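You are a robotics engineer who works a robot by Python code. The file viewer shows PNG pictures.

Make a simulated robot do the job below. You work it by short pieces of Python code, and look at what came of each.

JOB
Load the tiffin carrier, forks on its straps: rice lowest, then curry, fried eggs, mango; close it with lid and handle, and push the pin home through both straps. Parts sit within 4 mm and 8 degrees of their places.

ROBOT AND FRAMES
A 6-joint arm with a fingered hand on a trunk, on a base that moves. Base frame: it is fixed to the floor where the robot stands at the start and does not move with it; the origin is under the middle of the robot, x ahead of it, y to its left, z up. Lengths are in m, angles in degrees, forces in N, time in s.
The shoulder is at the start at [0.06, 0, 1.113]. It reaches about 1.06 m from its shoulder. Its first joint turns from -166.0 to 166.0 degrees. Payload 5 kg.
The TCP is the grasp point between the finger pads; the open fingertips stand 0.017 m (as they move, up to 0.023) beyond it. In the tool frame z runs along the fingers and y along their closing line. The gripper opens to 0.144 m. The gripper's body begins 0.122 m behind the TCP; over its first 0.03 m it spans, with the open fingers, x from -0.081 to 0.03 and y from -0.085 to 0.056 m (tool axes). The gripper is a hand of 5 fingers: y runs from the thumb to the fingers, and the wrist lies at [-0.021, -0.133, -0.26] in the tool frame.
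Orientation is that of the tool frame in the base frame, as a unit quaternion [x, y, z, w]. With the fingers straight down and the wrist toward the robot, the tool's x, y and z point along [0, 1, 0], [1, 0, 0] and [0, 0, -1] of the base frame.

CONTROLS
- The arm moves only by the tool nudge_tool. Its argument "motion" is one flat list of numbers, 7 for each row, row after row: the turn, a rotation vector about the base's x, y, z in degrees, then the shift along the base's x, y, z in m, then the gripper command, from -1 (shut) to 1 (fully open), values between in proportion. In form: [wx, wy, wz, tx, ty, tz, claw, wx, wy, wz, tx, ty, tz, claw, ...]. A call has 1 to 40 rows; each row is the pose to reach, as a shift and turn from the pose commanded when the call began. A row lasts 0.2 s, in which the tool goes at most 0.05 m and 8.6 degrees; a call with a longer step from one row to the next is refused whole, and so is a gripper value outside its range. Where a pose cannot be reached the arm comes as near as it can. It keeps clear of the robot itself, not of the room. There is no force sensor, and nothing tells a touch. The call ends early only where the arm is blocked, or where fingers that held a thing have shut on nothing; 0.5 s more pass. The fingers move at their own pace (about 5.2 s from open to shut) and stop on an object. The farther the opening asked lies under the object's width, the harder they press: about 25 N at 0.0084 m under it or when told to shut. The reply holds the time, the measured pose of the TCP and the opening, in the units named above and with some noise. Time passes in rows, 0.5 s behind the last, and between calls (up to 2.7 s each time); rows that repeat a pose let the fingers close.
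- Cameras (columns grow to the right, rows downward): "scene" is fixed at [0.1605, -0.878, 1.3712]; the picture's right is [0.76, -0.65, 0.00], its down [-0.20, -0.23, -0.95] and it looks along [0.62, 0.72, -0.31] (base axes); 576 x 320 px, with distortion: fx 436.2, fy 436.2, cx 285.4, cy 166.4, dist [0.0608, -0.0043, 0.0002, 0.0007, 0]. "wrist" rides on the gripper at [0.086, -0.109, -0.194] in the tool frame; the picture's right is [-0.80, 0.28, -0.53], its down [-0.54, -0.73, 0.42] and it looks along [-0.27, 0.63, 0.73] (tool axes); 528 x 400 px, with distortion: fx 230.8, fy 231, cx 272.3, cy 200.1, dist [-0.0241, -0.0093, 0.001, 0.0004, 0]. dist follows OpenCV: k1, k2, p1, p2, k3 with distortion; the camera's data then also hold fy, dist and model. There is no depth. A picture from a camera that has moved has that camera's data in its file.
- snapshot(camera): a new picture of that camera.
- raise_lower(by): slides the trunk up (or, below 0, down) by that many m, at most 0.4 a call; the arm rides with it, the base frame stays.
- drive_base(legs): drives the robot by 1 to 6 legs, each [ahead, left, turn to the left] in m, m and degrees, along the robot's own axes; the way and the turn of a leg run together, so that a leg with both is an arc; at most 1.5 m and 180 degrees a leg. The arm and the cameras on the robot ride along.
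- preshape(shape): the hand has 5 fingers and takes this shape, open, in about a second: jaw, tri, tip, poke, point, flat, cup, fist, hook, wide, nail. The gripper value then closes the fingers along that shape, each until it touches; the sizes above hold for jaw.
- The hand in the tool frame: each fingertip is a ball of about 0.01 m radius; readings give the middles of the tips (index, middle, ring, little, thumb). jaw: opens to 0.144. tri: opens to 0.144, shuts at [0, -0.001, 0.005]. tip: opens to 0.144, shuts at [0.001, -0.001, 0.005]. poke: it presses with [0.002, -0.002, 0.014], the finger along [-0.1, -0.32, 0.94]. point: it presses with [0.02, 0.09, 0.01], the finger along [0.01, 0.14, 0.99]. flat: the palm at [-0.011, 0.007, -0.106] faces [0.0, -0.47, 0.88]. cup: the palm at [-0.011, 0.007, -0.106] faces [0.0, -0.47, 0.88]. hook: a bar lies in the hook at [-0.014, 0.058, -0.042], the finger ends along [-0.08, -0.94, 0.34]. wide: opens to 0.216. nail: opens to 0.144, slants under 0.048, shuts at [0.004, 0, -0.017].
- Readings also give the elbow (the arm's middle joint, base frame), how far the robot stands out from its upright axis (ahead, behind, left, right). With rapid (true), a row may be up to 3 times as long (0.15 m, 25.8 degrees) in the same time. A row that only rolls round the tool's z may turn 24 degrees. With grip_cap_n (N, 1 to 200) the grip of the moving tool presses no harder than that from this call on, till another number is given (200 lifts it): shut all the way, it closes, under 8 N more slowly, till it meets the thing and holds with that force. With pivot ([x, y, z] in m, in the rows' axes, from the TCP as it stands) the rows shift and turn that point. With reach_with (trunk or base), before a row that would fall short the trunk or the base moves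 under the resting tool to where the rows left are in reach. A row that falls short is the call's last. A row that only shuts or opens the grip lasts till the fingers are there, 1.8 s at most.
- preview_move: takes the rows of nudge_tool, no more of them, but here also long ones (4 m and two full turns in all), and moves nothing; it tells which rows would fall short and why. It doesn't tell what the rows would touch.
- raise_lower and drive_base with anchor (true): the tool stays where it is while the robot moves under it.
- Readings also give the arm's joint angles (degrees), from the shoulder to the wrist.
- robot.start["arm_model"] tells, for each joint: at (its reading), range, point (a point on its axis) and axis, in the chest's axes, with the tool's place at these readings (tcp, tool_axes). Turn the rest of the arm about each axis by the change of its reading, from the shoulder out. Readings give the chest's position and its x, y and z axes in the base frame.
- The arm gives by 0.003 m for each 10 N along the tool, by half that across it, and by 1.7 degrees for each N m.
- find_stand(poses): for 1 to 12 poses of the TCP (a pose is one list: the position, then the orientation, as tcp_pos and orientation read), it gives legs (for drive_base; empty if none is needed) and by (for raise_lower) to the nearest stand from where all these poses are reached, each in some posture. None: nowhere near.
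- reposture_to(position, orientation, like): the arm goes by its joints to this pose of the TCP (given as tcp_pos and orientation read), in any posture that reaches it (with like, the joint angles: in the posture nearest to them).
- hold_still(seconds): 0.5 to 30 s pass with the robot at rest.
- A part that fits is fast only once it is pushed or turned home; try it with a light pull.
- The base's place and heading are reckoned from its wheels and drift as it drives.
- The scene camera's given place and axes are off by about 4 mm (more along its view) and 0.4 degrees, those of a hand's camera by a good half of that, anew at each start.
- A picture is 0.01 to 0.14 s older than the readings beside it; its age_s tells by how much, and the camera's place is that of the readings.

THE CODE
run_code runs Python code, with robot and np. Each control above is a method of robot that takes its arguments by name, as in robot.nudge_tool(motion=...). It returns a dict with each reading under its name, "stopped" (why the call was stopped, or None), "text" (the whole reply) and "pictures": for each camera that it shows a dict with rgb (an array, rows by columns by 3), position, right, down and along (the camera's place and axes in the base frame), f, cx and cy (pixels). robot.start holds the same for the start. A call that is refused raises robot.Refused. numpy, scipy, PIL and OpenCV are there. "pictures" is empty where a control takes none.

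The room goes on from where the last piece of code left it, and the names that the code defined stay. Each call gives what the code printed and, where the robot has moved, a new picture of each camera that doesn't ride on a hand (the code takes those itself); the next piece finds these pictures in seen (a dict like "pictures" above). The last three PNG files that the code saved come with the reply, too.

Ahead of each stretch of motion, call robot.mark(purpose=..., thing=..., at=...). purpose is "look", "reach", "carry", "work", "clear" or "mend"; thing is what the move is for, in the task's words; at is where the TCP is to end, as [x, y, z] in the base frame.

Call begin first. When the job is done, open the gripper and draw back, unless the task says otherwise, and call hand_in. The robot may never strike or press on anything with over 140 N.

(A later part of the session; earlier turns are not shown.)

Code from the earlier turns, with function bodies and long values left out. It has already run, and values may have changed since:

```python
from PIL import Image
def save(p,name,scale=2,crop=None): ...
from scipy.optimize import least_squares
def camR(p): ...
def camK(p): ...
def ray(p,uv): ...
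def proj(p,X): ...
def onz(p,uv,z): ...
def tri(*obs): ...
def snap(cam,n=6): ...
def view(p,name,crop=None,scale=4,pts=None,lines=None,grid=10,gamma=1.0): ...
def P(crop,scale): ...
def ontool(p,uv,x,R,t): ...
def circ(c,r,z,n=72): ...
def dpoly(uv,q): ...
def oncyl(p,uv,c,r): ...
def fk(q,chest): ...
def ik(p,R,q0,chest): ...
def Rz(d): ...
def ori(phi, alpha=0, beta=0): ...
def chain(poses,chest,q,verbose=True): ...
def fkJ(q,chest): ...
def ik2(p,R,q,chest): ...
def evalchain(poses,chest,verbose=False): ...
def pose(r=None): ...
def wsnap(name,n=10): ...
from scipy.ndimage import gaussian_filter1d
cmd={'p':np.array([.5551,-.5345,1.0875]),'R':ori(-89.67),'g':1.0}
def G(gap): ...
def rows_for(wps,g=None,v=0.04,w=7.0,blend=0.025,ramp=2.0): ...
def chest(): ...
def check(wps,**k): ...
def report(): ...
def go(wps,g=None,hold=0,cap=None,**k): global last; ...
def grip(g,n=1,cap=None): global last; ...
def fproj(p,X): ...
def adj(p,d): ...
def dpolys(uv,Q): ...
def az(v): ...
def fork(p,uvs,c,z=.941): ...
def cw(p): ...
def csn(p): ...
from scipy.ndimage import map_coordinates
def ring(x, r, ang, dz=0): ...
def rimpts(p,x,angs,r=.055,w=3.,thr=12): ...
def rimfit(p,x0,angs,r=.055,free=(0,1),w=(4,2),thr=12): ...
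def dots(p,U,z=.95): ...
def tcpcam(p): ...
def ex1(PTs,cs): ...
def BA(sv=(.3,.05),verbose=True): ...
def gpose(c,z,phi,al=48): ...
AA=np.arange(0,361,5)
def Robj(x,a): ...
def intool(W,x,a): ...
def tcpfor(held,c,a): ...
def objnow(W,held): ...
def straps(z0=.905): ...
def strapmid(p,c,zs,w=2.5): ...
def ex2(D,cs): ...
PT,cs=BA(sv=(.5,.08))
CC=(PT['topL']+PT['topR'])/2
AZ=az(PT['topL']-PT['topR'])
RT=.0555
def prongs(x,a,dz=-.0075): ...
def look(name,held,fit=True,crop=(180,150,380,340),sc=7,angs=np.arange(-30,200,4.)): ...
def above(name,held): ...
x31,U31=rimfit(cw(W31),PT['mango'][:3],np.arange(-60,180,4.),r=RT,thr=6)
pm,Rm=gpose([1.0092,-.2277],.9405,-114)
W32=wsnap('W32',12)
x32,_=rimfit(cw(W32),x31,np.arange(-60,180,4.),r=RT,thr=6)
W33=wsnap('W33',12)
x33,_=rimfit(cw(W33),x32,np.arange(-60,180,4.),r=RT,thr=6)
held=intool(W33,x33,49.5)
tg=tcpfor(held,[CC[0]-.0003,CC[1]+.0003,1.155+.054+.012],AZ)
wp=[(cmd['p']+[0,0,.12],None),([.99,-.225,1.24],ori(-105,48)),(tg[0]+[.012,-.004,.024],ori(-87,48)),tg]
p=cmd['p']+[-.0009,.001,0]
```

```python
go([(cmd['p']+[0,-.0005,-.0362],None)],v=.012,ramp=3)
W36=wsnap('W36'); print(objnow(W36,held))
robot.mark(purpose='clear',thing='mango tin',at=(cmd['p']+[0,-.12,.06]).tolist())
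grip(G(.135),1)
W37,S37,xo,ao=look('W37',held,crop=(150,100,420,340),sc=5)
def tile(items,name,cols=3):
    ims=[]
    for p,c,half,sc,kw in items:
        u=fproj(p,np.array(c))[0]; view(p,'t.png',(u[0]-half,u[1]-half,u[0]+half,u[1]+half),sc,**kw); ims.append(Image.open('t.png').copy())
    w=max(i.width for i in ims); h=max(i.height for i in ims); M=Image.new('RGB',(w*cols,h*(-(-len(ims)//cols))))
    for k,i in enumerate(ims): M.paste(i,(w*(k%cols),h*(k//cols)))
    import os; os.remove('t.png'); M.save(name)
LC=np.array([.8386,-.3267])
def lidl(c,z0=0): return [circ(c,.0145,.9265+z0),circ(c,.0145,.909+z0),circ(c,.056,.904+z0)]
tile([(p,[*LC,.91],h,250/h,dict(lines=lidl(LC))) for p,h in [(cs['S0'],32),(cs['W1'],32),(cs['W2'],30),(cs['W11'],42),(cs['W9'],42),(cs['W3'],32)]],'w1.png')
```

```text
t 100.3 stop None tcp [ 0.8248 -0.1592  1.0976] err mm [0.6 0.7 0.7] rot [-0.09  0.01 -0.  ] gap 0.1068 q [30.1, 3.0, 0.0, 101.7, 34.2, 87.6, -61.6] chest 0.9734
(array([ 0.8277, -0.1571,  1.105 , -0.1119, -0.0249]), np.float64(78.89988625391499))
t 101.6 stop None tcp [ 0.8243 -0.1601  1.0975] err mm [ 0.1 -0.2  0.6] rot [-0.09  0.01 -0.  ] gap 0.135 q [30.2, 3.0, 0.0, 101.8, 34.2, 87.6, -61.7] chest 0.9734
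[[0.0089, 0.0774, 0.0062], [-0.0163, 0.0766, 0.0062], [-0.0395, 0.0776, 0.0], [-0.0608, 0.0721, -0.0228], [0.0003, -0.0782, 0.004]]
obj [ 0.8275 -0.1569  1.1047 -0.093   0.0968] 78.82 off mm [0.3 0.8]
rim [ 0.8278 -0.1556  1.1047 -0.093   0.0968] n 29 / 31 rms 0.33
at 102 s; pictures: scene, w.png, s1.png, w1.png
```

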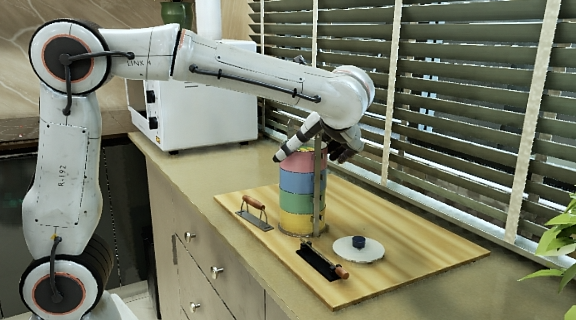

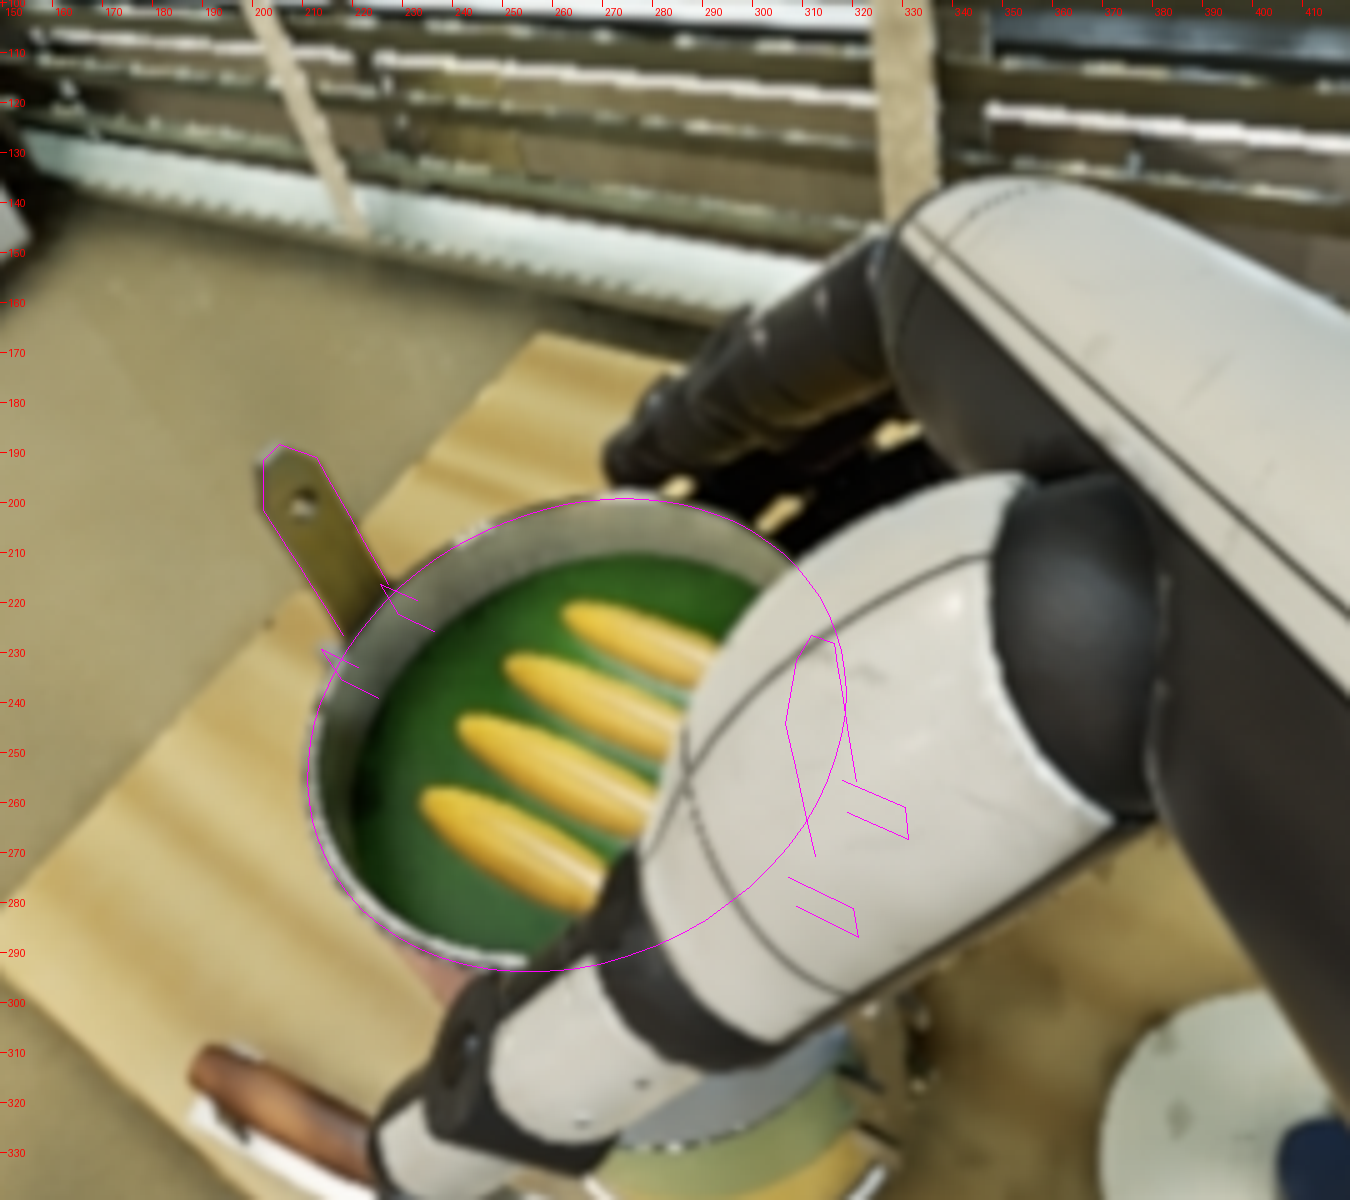

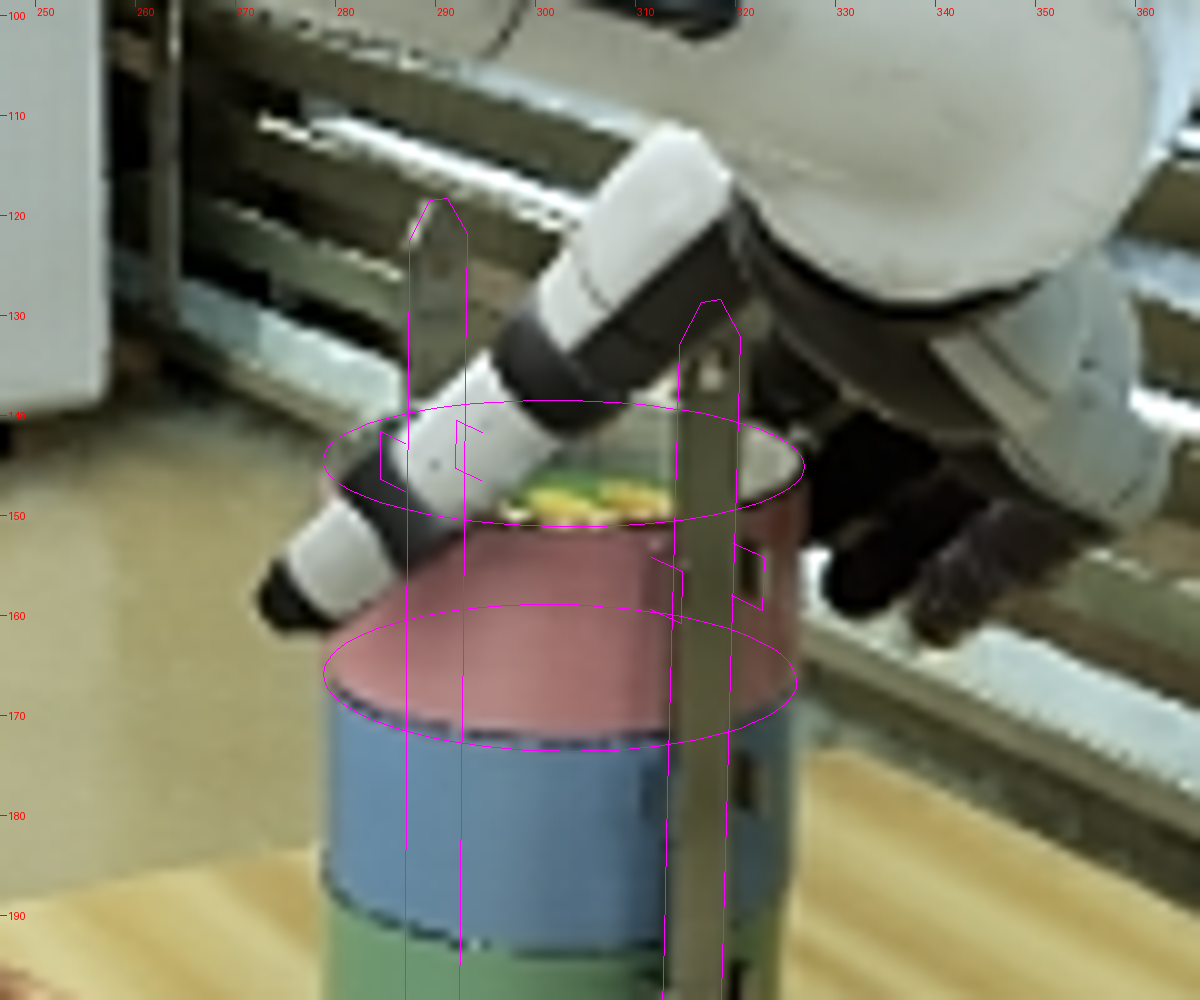

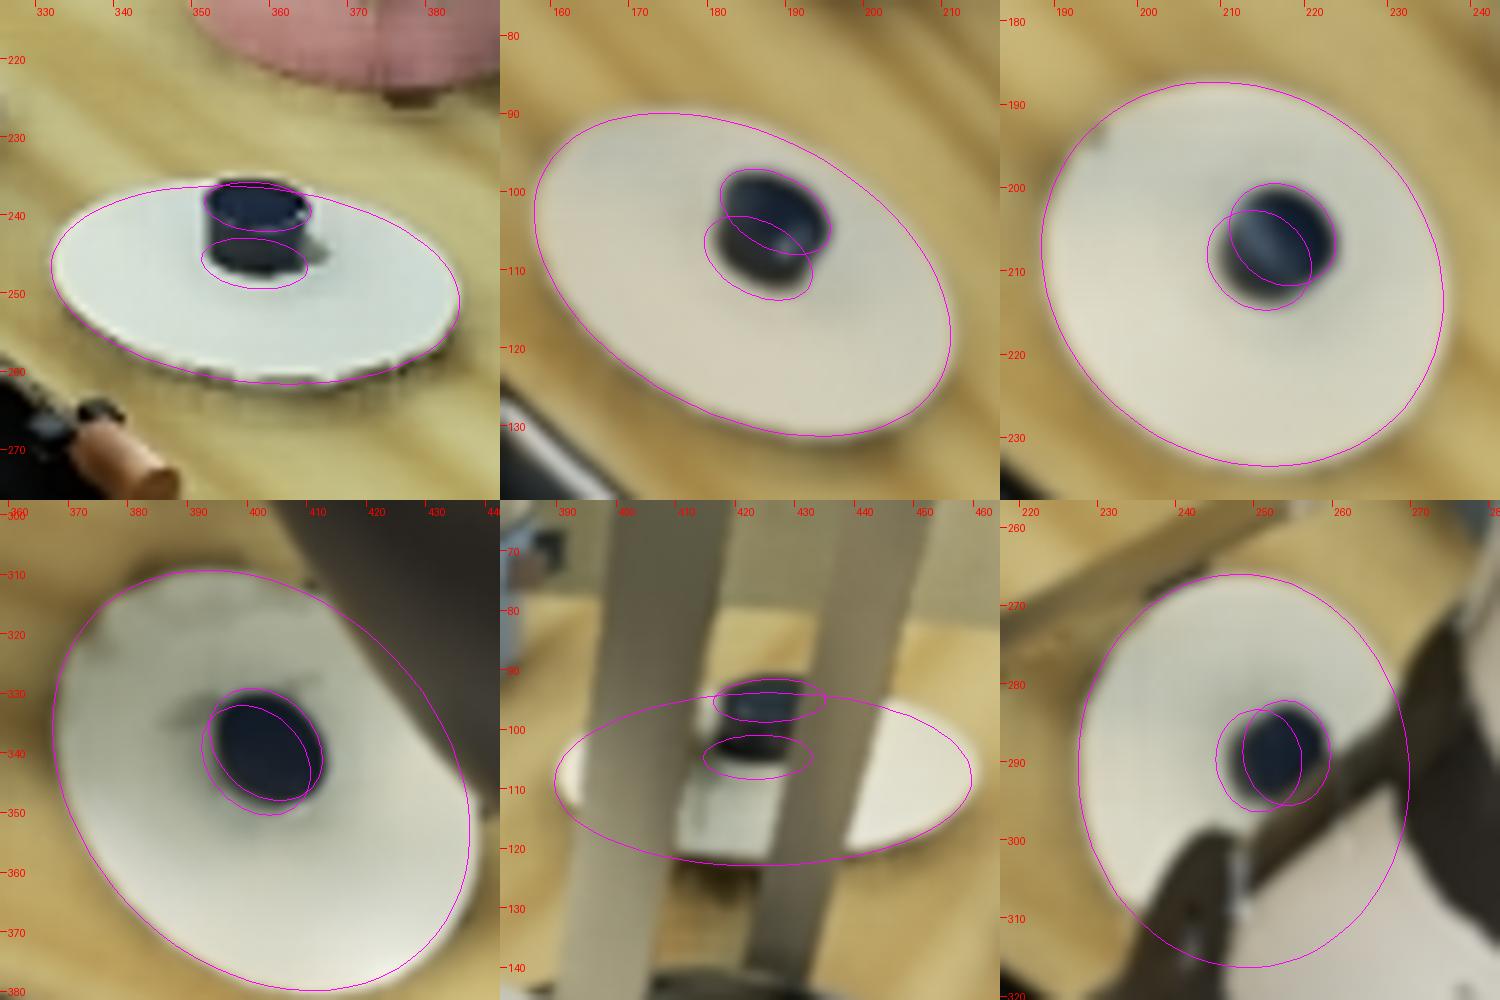

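```python
LC=np.array([.8386,-.327]); Rl=ori(-92)
robot.mark(purpose='reach',thing='lid',at=[*LC,.927])
wp=[(cmd['p']+[0,-.03,.035],None),([.83,-.30,1.16],ori(-88,30)),([*LC,1.10],Rl)]
check(wp+[([*LC,.927],Rl)]); go(wp,g=1.0,blend=.02)
last=robot.preshape(shape='tri')
go([([*LC,.965],Rl)],g=G(.056),v=.011)
print(last['fingertips'])
W38=wsnap('W38',12); S38=snap('scene'); p,R=tcpcam(W38); tp=np.array(last['fingertips'])@R.T+p
def lidl(c,z0=0): return [circ(c,.0135,.927+z0),circ(c,.013,.912+z0),circ(c,.0558,.904+z0)]
view(cw(W38),'w.png',(180,170,360,350),7,lines=lidl(LC),pts=tp); view(csn(S38),'s1.png',(315,175,405,270),12,lines=lidl(LC),pts=tp,gamma=.7)
```

```text
rows 15 err,dq [0.1838 7.0289] j5,lim,arm,cam [38.7628 34.1615  0.1503  0.0896] q [ 27.   2. 113.  17.  39. -53.]
t 104.2 stop None tcp [ 0.8374 -0.327   1.0998] err mm [-1.2 -0.  -0.2] rot [0.16 0.16 0.06] gap 0.1418 q [26.6, -1.6, 0.0, 92.5, -0.5, 65.5, -47.6] chest 0.9734
t 108.4 stop None tcp [ 0.838  -0.3266  0.9664] err mm [-0.6  0.4  1.4] rot [0.   0.16 0.06] gap 0.0567 q [26.7, 0.3, 0.0, 109.3, 12.0, 44.6, -50.3] chest 0.9734
[[0.0123, 0.0377, 0.006], [-0.012, 0.0377, 0.0052], [-0.0347, -0.0099, -0.0794], [-0.0518, -0.0112, -0.0888], [0.0001, -0.0393, 0.0036]]
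at 108 s; pictures: scene, w.png, s1.png
```

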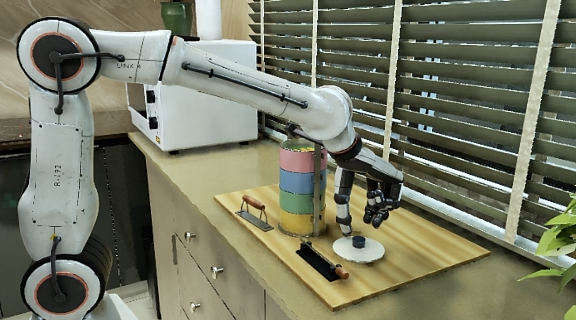

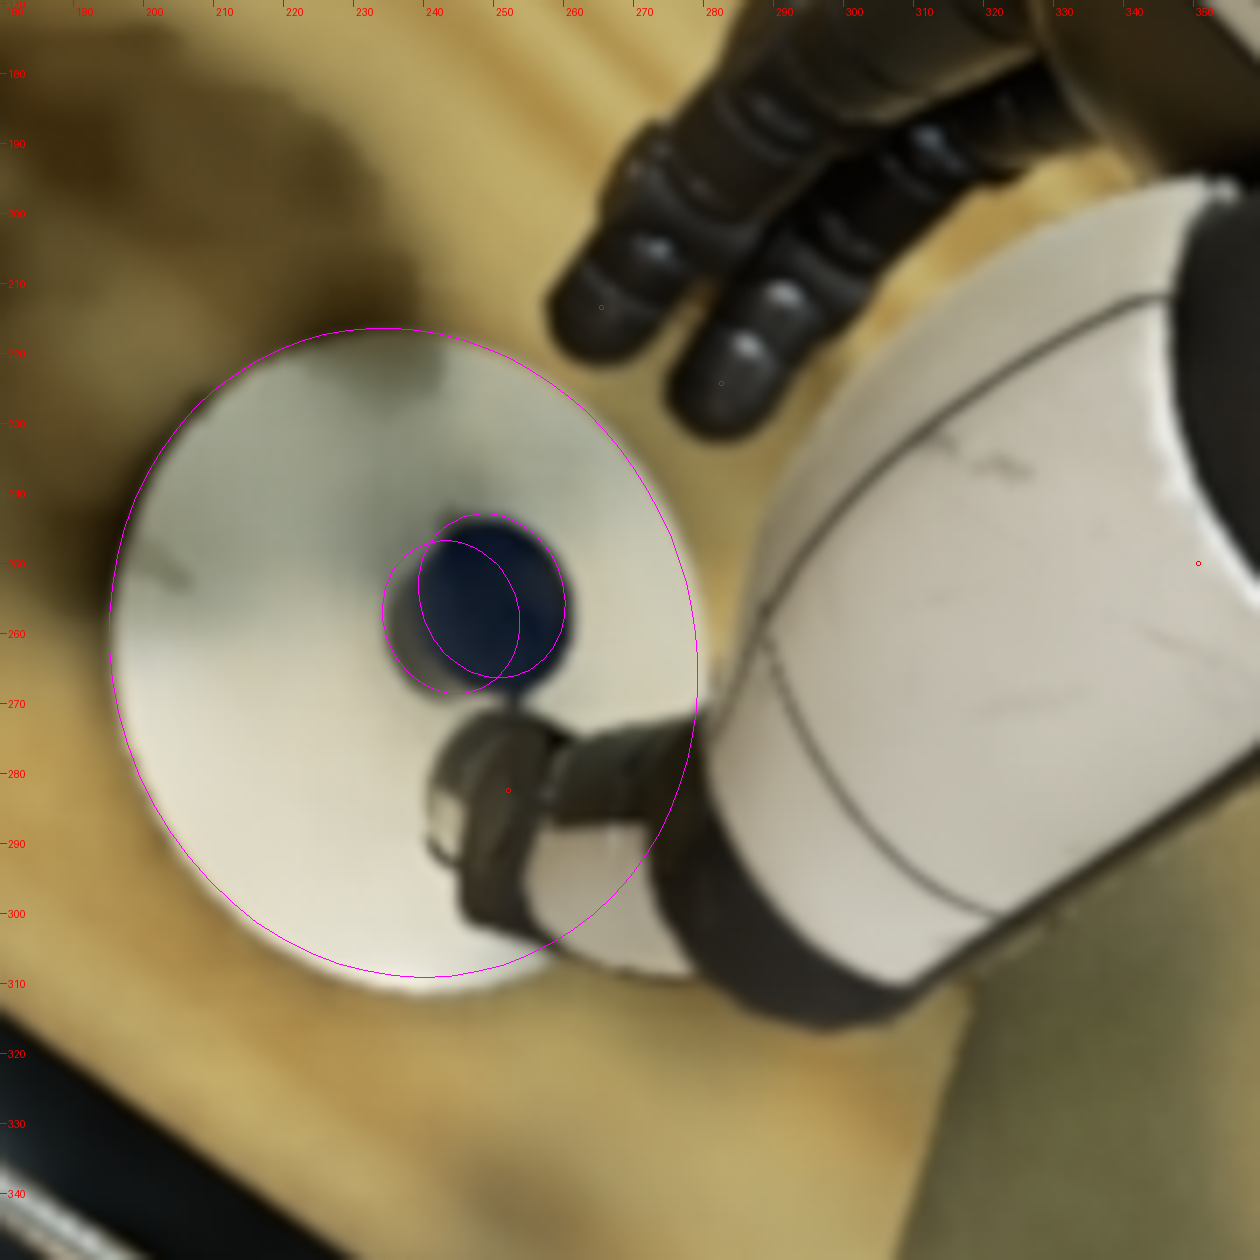

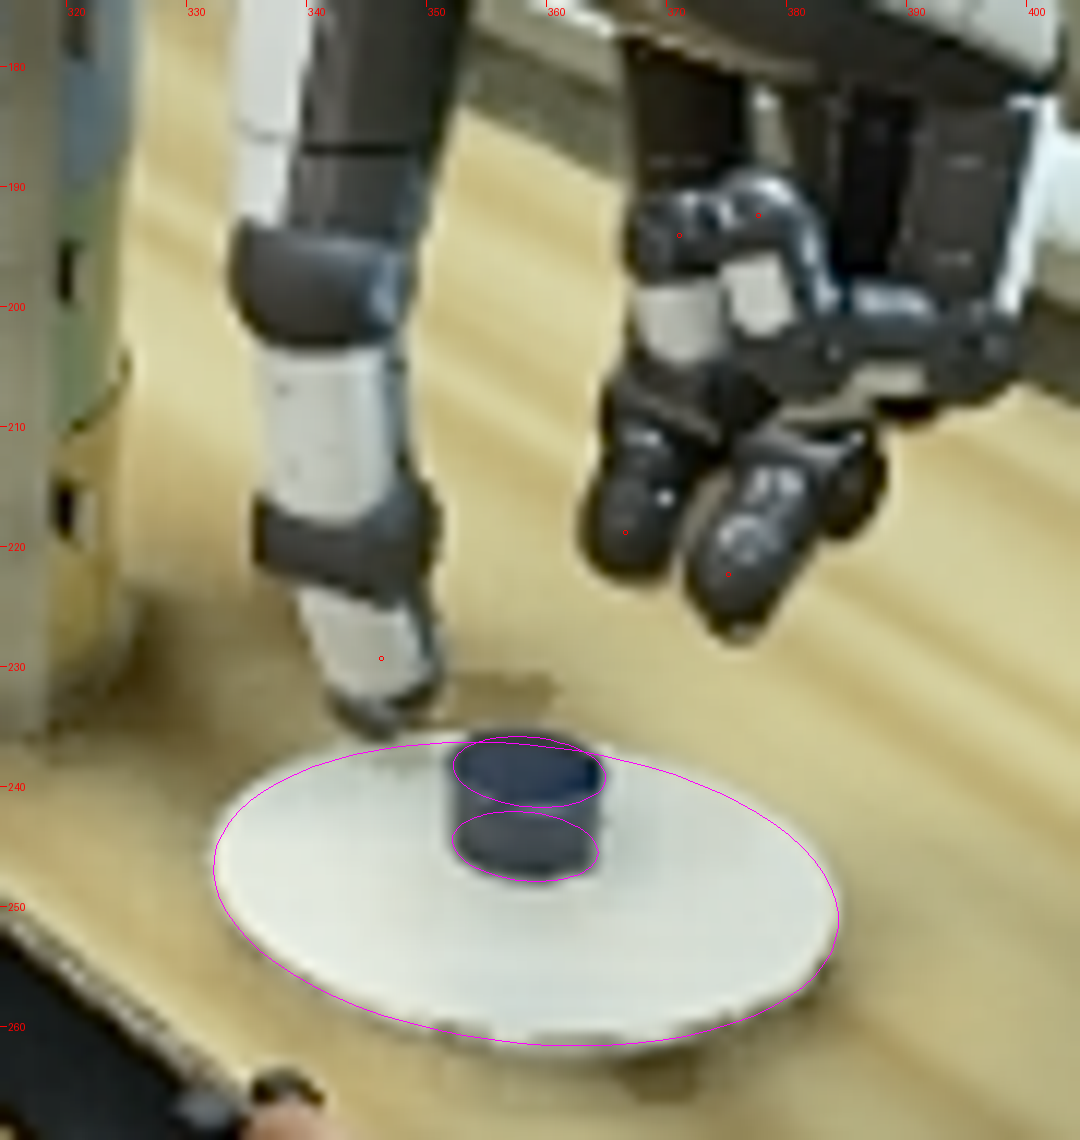

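```python
Rl=ori(-92,0,3)
go([([.8367,-.3275,.9268],Rl)],g=G(.046),v=.012)
W39=wsnap('W39',12)
grip(G(.014),1,cap=12)
W40=wsnap('W40',12); S40=snap('scene'); p,R=tcpcam(W40); tp=np.array(last['fingertips'])@R.T+p
def edgepts(p,curve,w=3.,thr=8):
    img=p['rgb'].astype(float); A=fproj(p,curve); out=[]
    for a_,d in zip(A,np.gradient(A,axis=0)):
        d=d/np.linalg.norm(d); n=np.array([d[1],-d[0]]); s=np.arange(-w-1,w+1.01,.1)
        pr=np.array([np.mean([map_coordinates(img[...,ch],(a_+d*k+s[:,None]*n).T[::-1],order=1) for k in (-1,0,1)],0) for ch in range(3)])
        g=np.linalg.norm(gaussian_filter1d(pr,6,axis=1,order=1,mode='nearest'),axis=0)*10; i=g[10:-10].argmax()+10
        if 10<i<len(s)-11 and g[i]>thr: out.append(a_+n*s[i])
    return np.array(out)
def edgefit(p,x0,angs,r,free=(0,1),w=(4,2)):
    x=np.r_[x0,0,0][:5].astype(float); free=list(free); sc=np.array([.001,.001,.001,1,1])[free]
    for ww in w:
        U=edgepts(p,ring(x,r,angs),ww)
        def f(y):
            z=x.copy(); z[free]=y*sc; return dpolys(fproj(p,ring(z,r,np.arange(0,361,3))),U)
        s=least_squares(f,x[free]/sc,loss='cauchy',f_scale=.3); x[free]=s.x*sc
    ok=np.abs(s.fun)<.8; print('edge',x,'n',ok.sum(),'/',len(U),'rms',s.fun[ok].std().round(2)); return x,U[ok]
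an=np.arange(-20,165,4.)
x39,_=edgefit(cw(W39),[*LC,.904],an,.0562); x40,_=edgefit(cw(W40),[*LC,.904],an,.0562); edgefit(cw(W39),x39,an,.0562,range(5)); edgefit(cw(W40),x40,an,.0562,range(5))
view(cw(W40),'w.png',(180,170,360,350),7,lines=lidl(x40),pts=tp); view(csn(S40),'s1.png',(315,175,405,270),12,lines=lidl(x40),pts=tp,gamma=.7)
```

```text
t 110.1 stop None tcp [ 0.8358 -0.3283  0.9325] err mm [-0.9 -0.8  5.7] rot [-0.1   0.57  0.13] gap 0.0454 q [27.5, 0.5, 0.0, 114.9, 21.7, 36.7, -56.6] chest 0.9735
t 111.6 stop None tcp [ 0.8362 -0.3286  0.9327] err mm [-0.5 -1.1  5.9] rot [0.13 0.16 0.06] gap 0.0223 q [27.7, 0.5, 0.0, 115.1, 22.4, 36.5, -57.1] chest 0.9734
[[0.0133, 0.0202, 0.0066], [-0.0122, 0.0196, 0.0044], [-0.0343, -0.01, -0.0855], [-0.0515, -0.011, -0.0939], [-0.0001, -0.0218, 0.0036]]
edge [ 0.8374 -0.3281  0.904   0.      0.    ] n 38 / 43 rms 0.17
edge [ 0.8398 -0.3286  0.904   0.      0.    ] n 37 / 40 rms 0.22
edge [ 0.8402 -0.3287  0.8979  2.2276 -1.9399] n 41 / 44 rms 0.23
edge [ 0.8361 -0.3278  0.9121 -2.1931  1.181 ] n 37 / 39 rms 0.14
at 112 s; pictures: scene, w.png, s1.png
```

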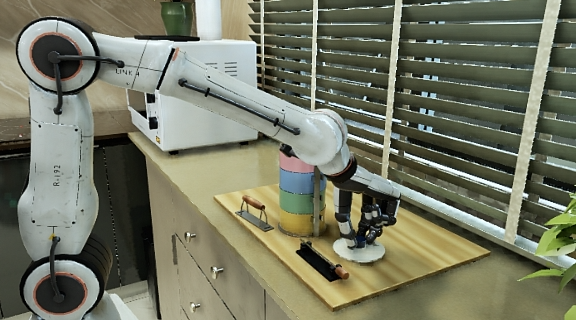

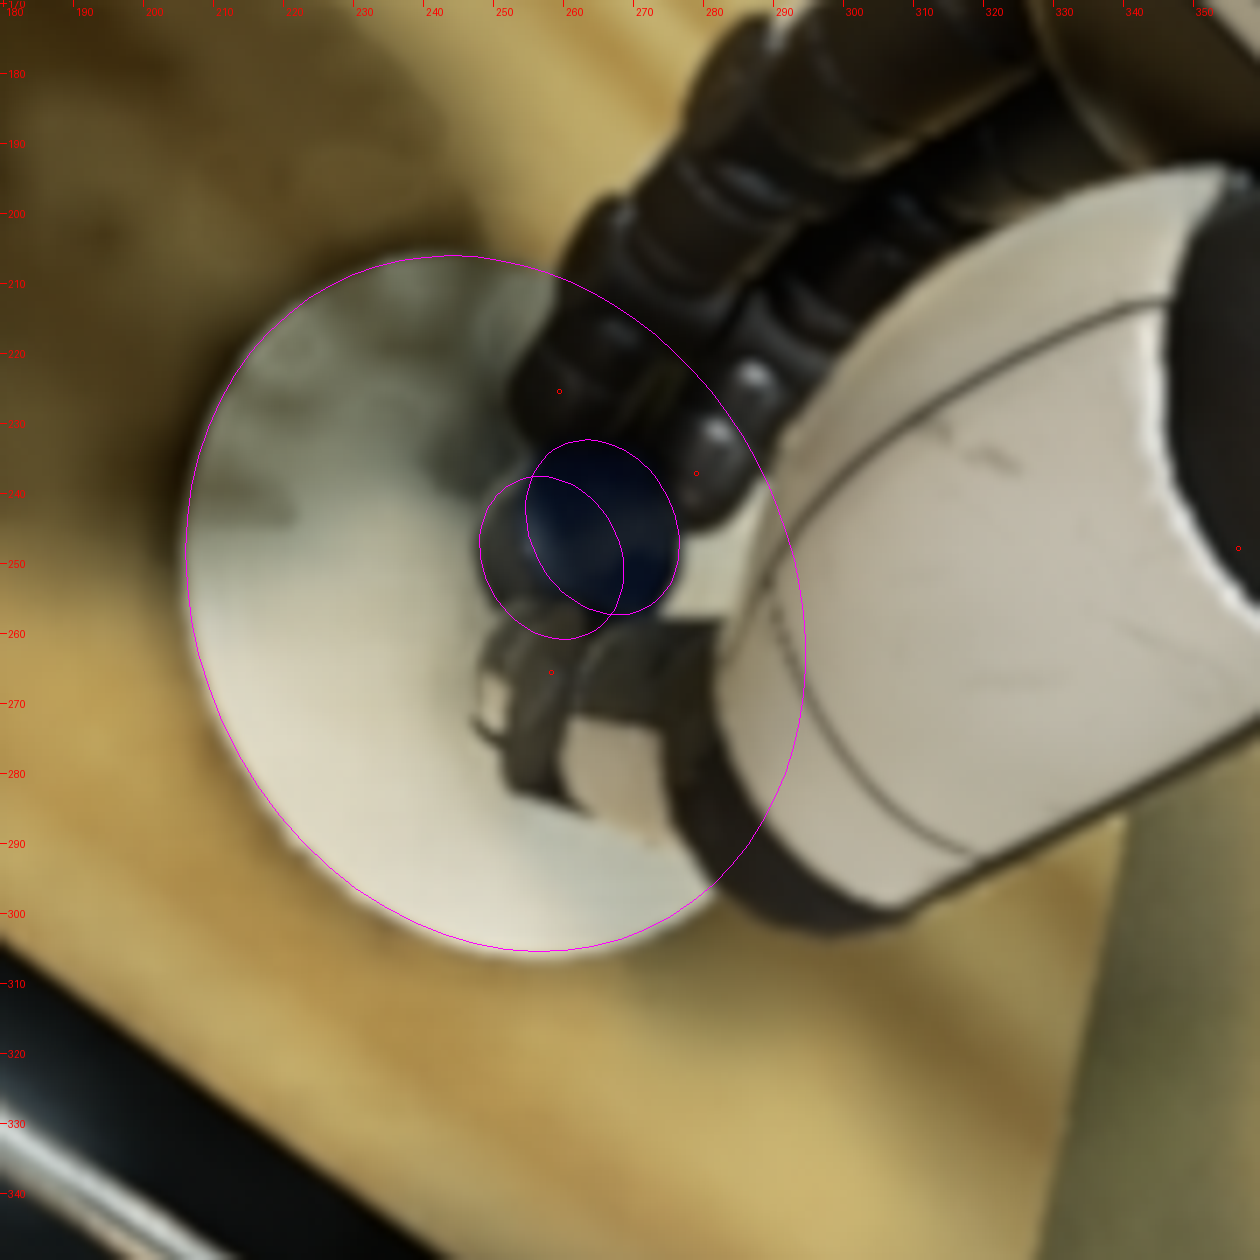

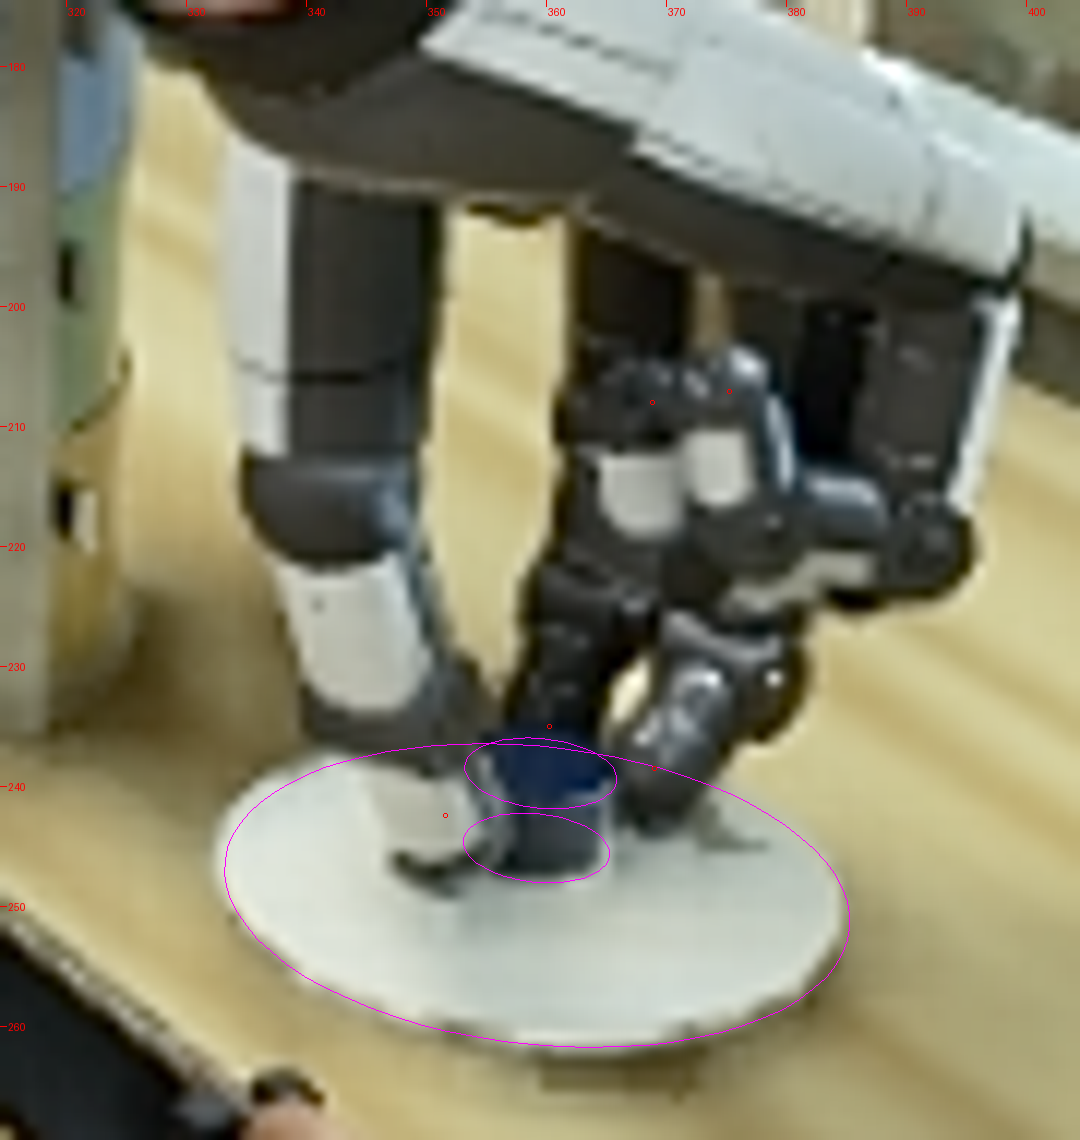

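```python
robot.mark(purpose='carry',thing='lid',at=[*CC[:2],1.136])
go([(cmd['p']+[0,0,.03],None)],v=.007)
print(last['fingertips'])
W41=wsnap('W41',12); S41=snap('scene')
held=intool(W40,x40,0); xo,_=objnow(W41,held); print(xo)
x41,_=edgefit(cw(W41),xo,an,.0562); edgefit(cw(W41),x41,an,.0562,range(5))
def lid3(x): return [ring(x,.0135,AA,.023),ring(x,.013,AA,.008),ring(x,.0558,AA)]
view(cw(W41),'w.png',(180,170,360,350),7,lines=lid3(x41)); view(csn(S41),'s1.png',(315,175,405,270),12,lines=lid3(x41),gamma=.7)
```

```text
t 114.1 stop None tcp [ 0.8362 -0.3275  0.9563] err mm [-0.5  0.  -0.5] rot [-0.11  0.09  0.21] gap 0.0209 q [27.7, -1.0, 0.0, 113.2, 19.2, 39.7, -55.3] chest 0.9734
[[0.0133, 0.0202, 0.0066], [-0.0122, 0.0196, 0.0044], [-0.036, -0.0059, -0.093], [-0.0529, -0.0066, -0.1004], [-0.0001, -0.0218, 0.0036]]
[ 0.8399 -0.3276  0.9285 -0.0182 -0.3079]
edge [ 0.8386 -0.328   0.9285 -0.0182 -0.3079] n 36 / 40 rms 0.25
edge [ 0.8378 -0.3278  0.931  -2.2809  0.5977] n 36 / 39 rms 0.21
at 114 s; pictures: scene, w.png, s1.png
```

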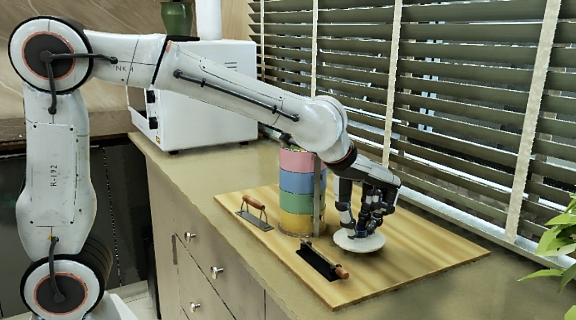

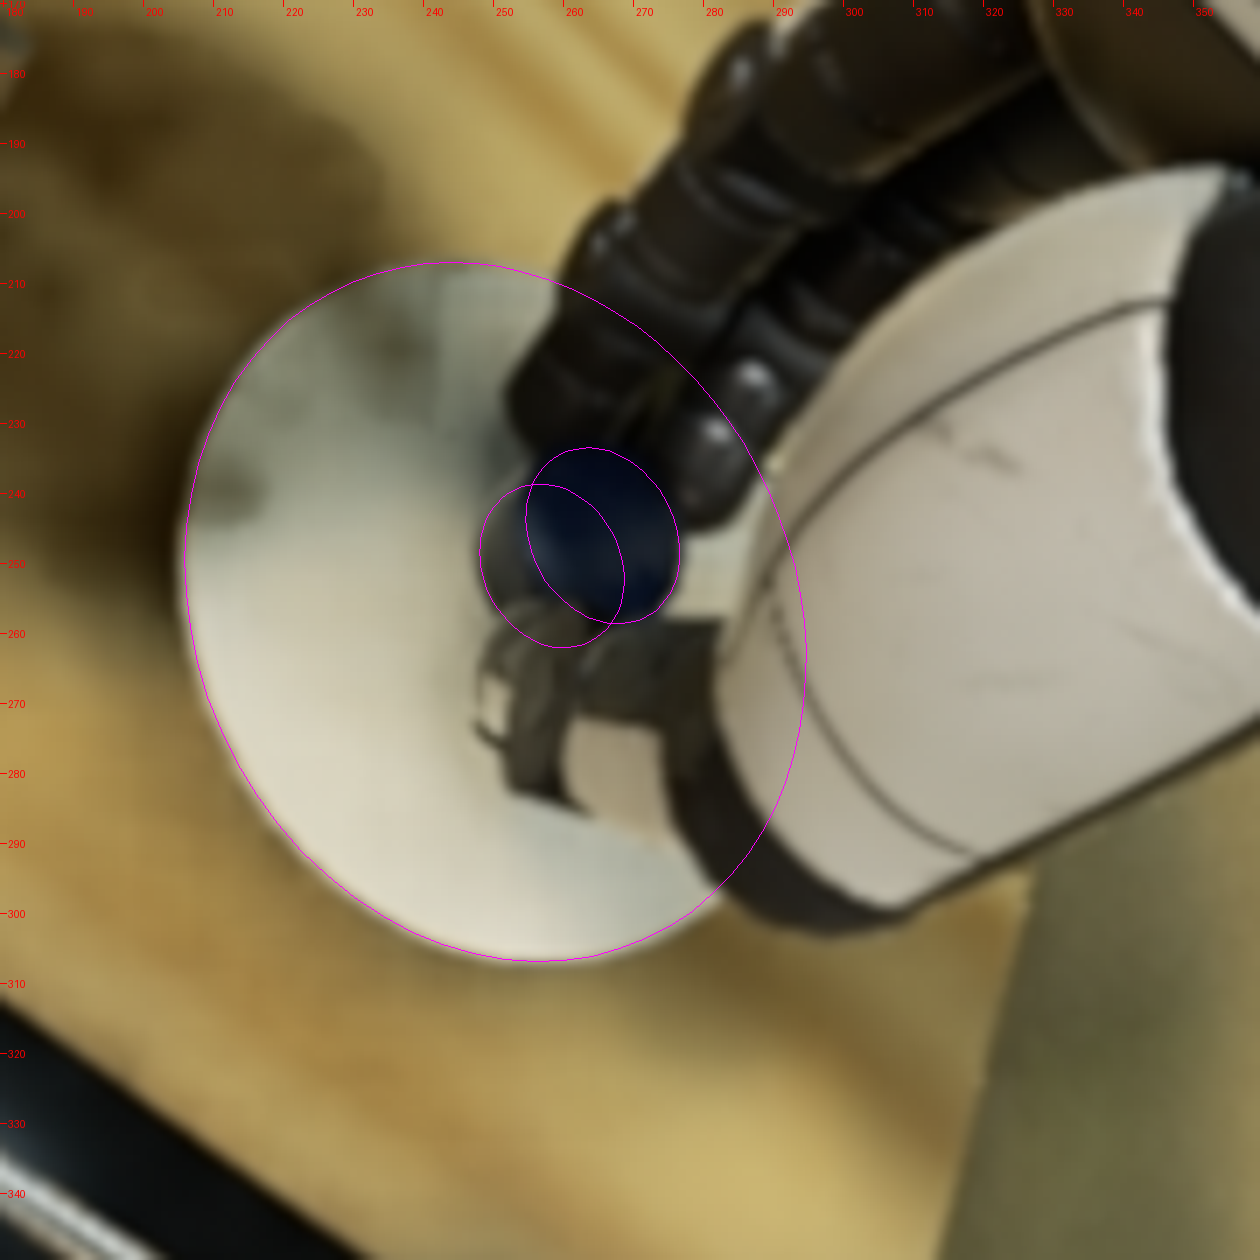

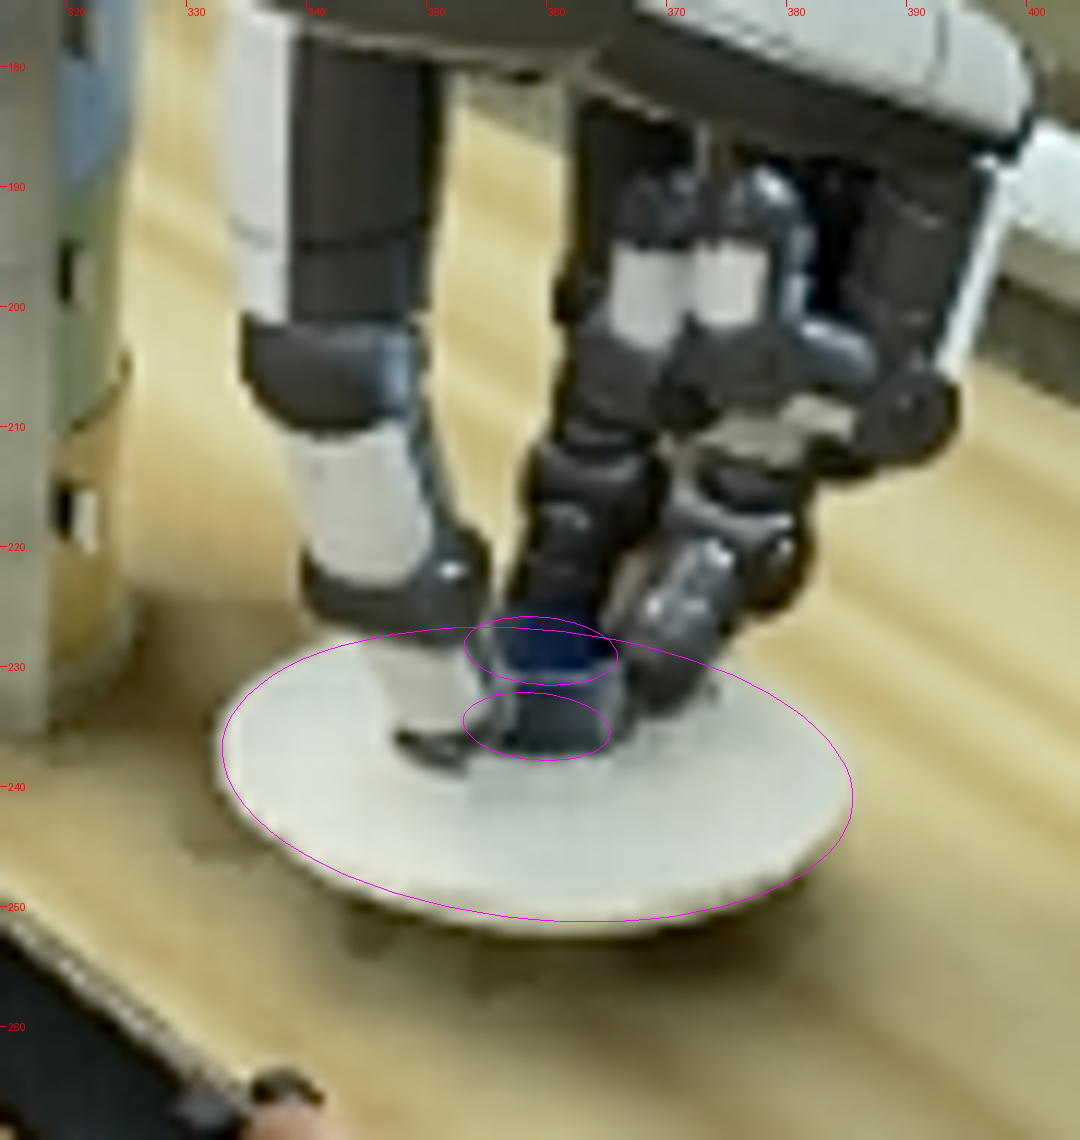

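```python
held=intool(W41,x41,0)
tg=tcpfor(held,[CC[0],CC[1],1.173],0)
wp=[(cmd['p']+[0,0,.265],None),(tg[0]+[0,-.01,.02],tg[1]),tg]
check(wp,blend=.02); go(wp,blend=.02,ramp=3)
W42=wsnap('W42',12); S42=snap('scene'); xo,_=objnow(W42,held); print(xo)
x42,U42=edgefit(cw(W42),xo,an,.0562); edgefit(cw(W42),x42,an,.0562,range(5))
view(cw(W42),'w.png',(160,170,360,360),7,lines=lid3(x42)+straps(1.1)+[circ(CC,RT,1.106)]); view(csn(S42),'s1.png',(265,85,345,165),14,lines=lid3(x42)+straps()+[circ(CC,RT,1.106)])
```

```text
rows 14 err,dq [0.1838 6.6704] j5,lim,arm,cam [41.05   34.6814  0.1572  0.1012] q [  4. -10.  88. -19.  74. -23.]
t 117.6 stop None tcp [ 0.8254 -0.1575  1.1998] err mm [-0.1 -0.7 -0.1] rot [-0.14  0.13  0.09] gap 0.0202 q [4.4, -9.7, 0.0, 87.6, -18.7, 73.6, -23.3] chest 0.9734
[ 0.8266 -0.158   1.1719 -0.0246  0.1288]
edge [ 0.8254 -0.1575  1.1719 -0.0246  0.1288] n 29 / 42 rms 0.38
edge [ 0.8381 -0.1609  1.1481  3.031  -8.5447] n 34 / 43 rms 0.28
at 118 s; pictures: scene, w.png, s1.png
```

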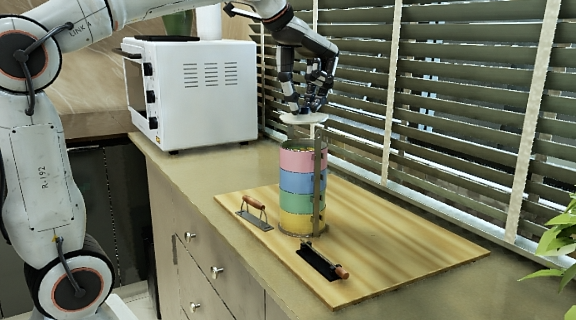

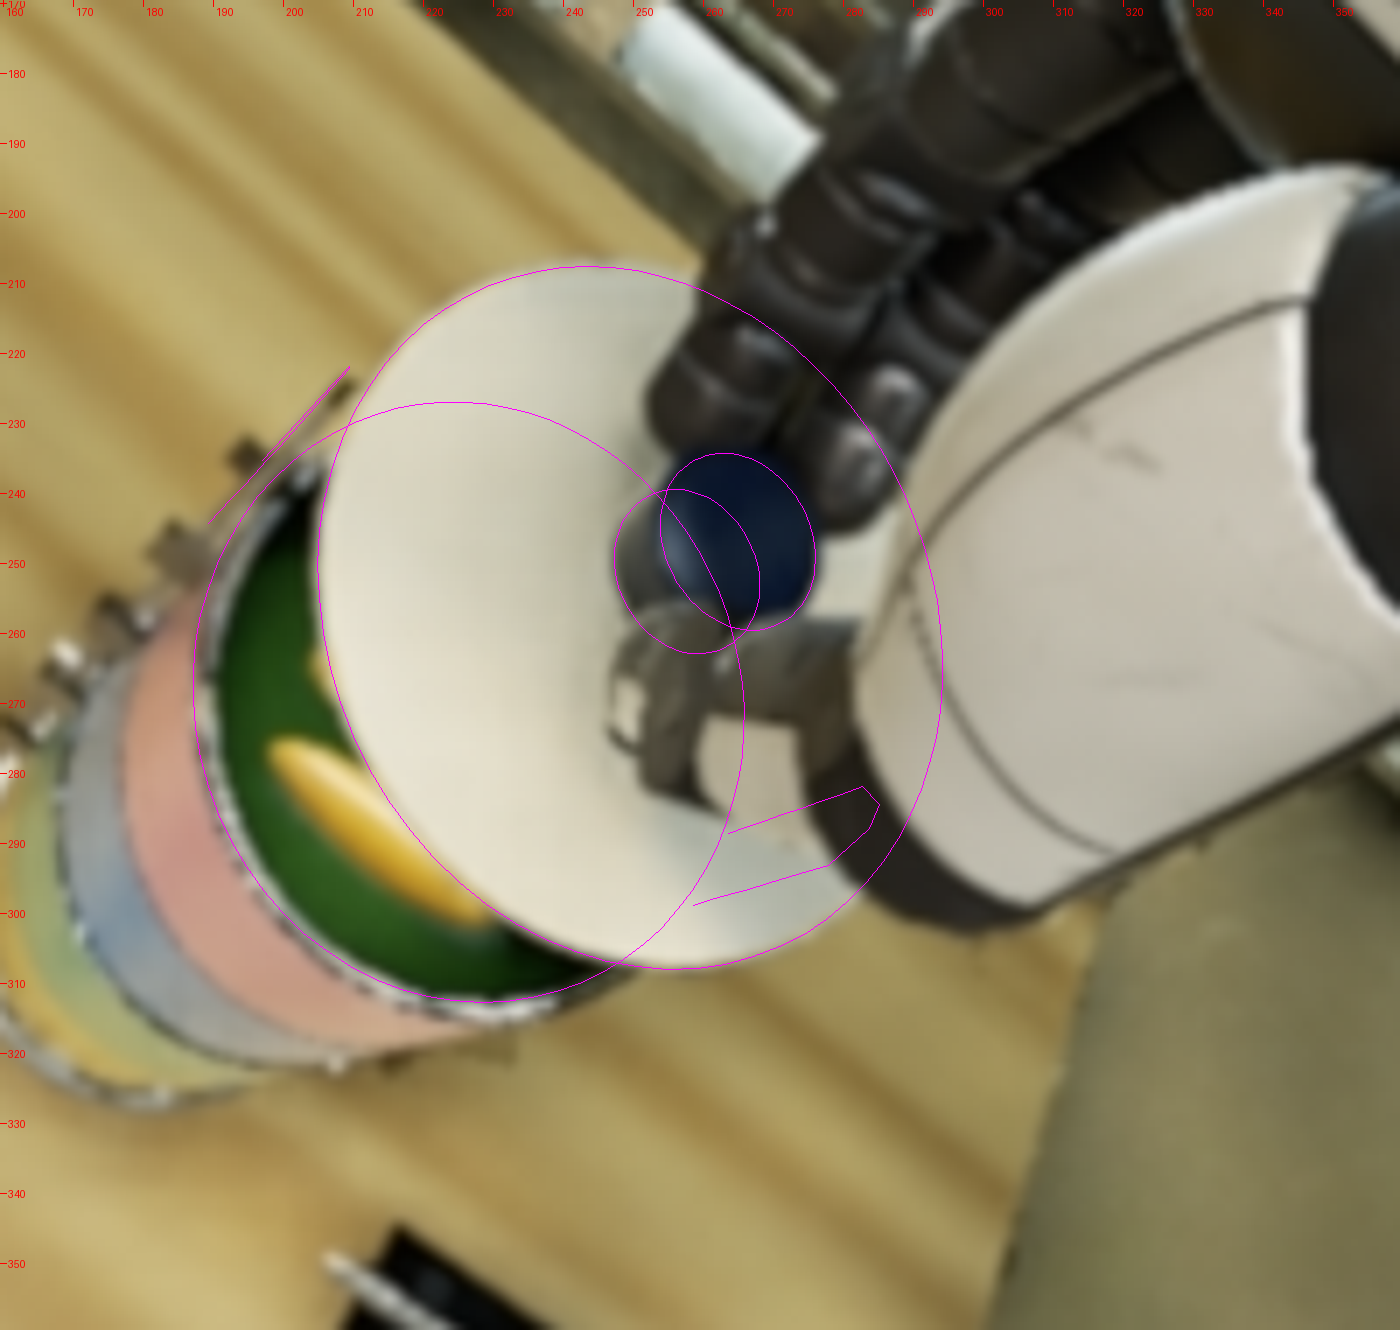

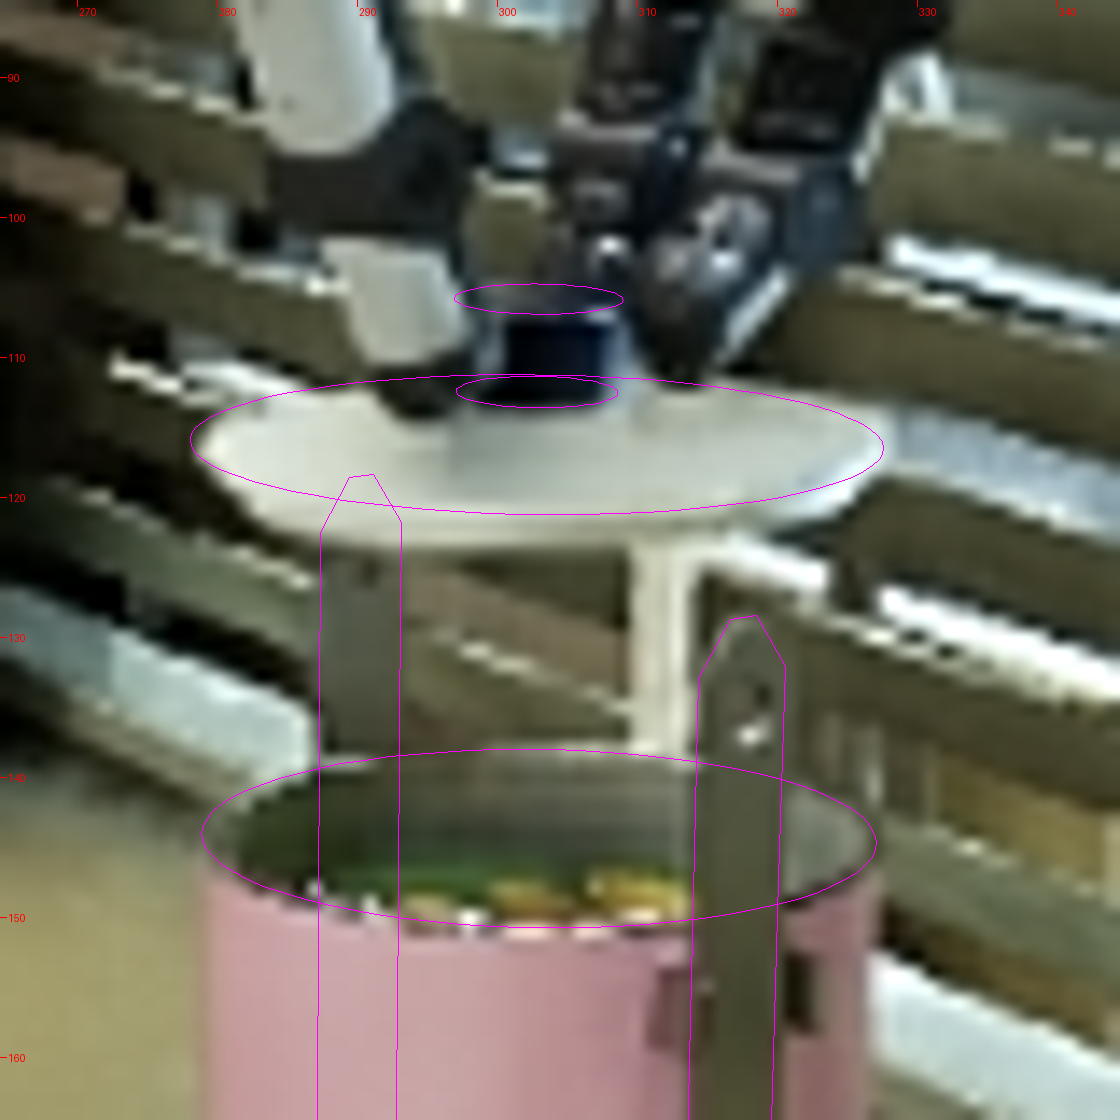

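```python
xm,_=rimfit(cw(W42),[*CC[:2],1.1055],np.arange(90,215,3.),r=RT,thr=5); print((x42[:2]-xm[:2])*1000)
d=np.clip((xm[:2]-x42[:2])*.6,-.001,.001); p=cmd['p']+[*d,0]
go([(p-[0,0,.004],None),(p-[0,0,.035],None)],v=.007,blend=.002)
W43=wsnap('W43',12); S43=snap('scene'); held=intool(W42,x42,0); xo,_=objnow(W43,held); print(xo)
view(cw(W43),'w.png',(160,170,360,360),7,lines=lid3(xo)+straps(1.1)+[circ(CC,RT,1.106)]); view(csn(S43),'s1.png',(265,85,345,165),14,lines=lid3(xo)+straps()+[circ(CC,RT,1.106)])
```

```text
rim [ 0.8249 -0.1594  1.1055  0.      0.    ] n 26 / 26 rms 0.27
[0.4371 1.884 ]
t 119.6 stop None tcp [ 0.8259 -0.1578  1.1645] err mm [ 0.7  0.  -0.4] rot [-0.14  0.13  0.09] gap 0.0196 q [4.6, -11.1, 0.0, 94.0, -16.5, 67.6, -21.7] chest 0.9734
[ 0.8263 -0.1576  1.136   0.0455  0.1952]
at 120 s; pictures: scene, w.png, s1.png
```

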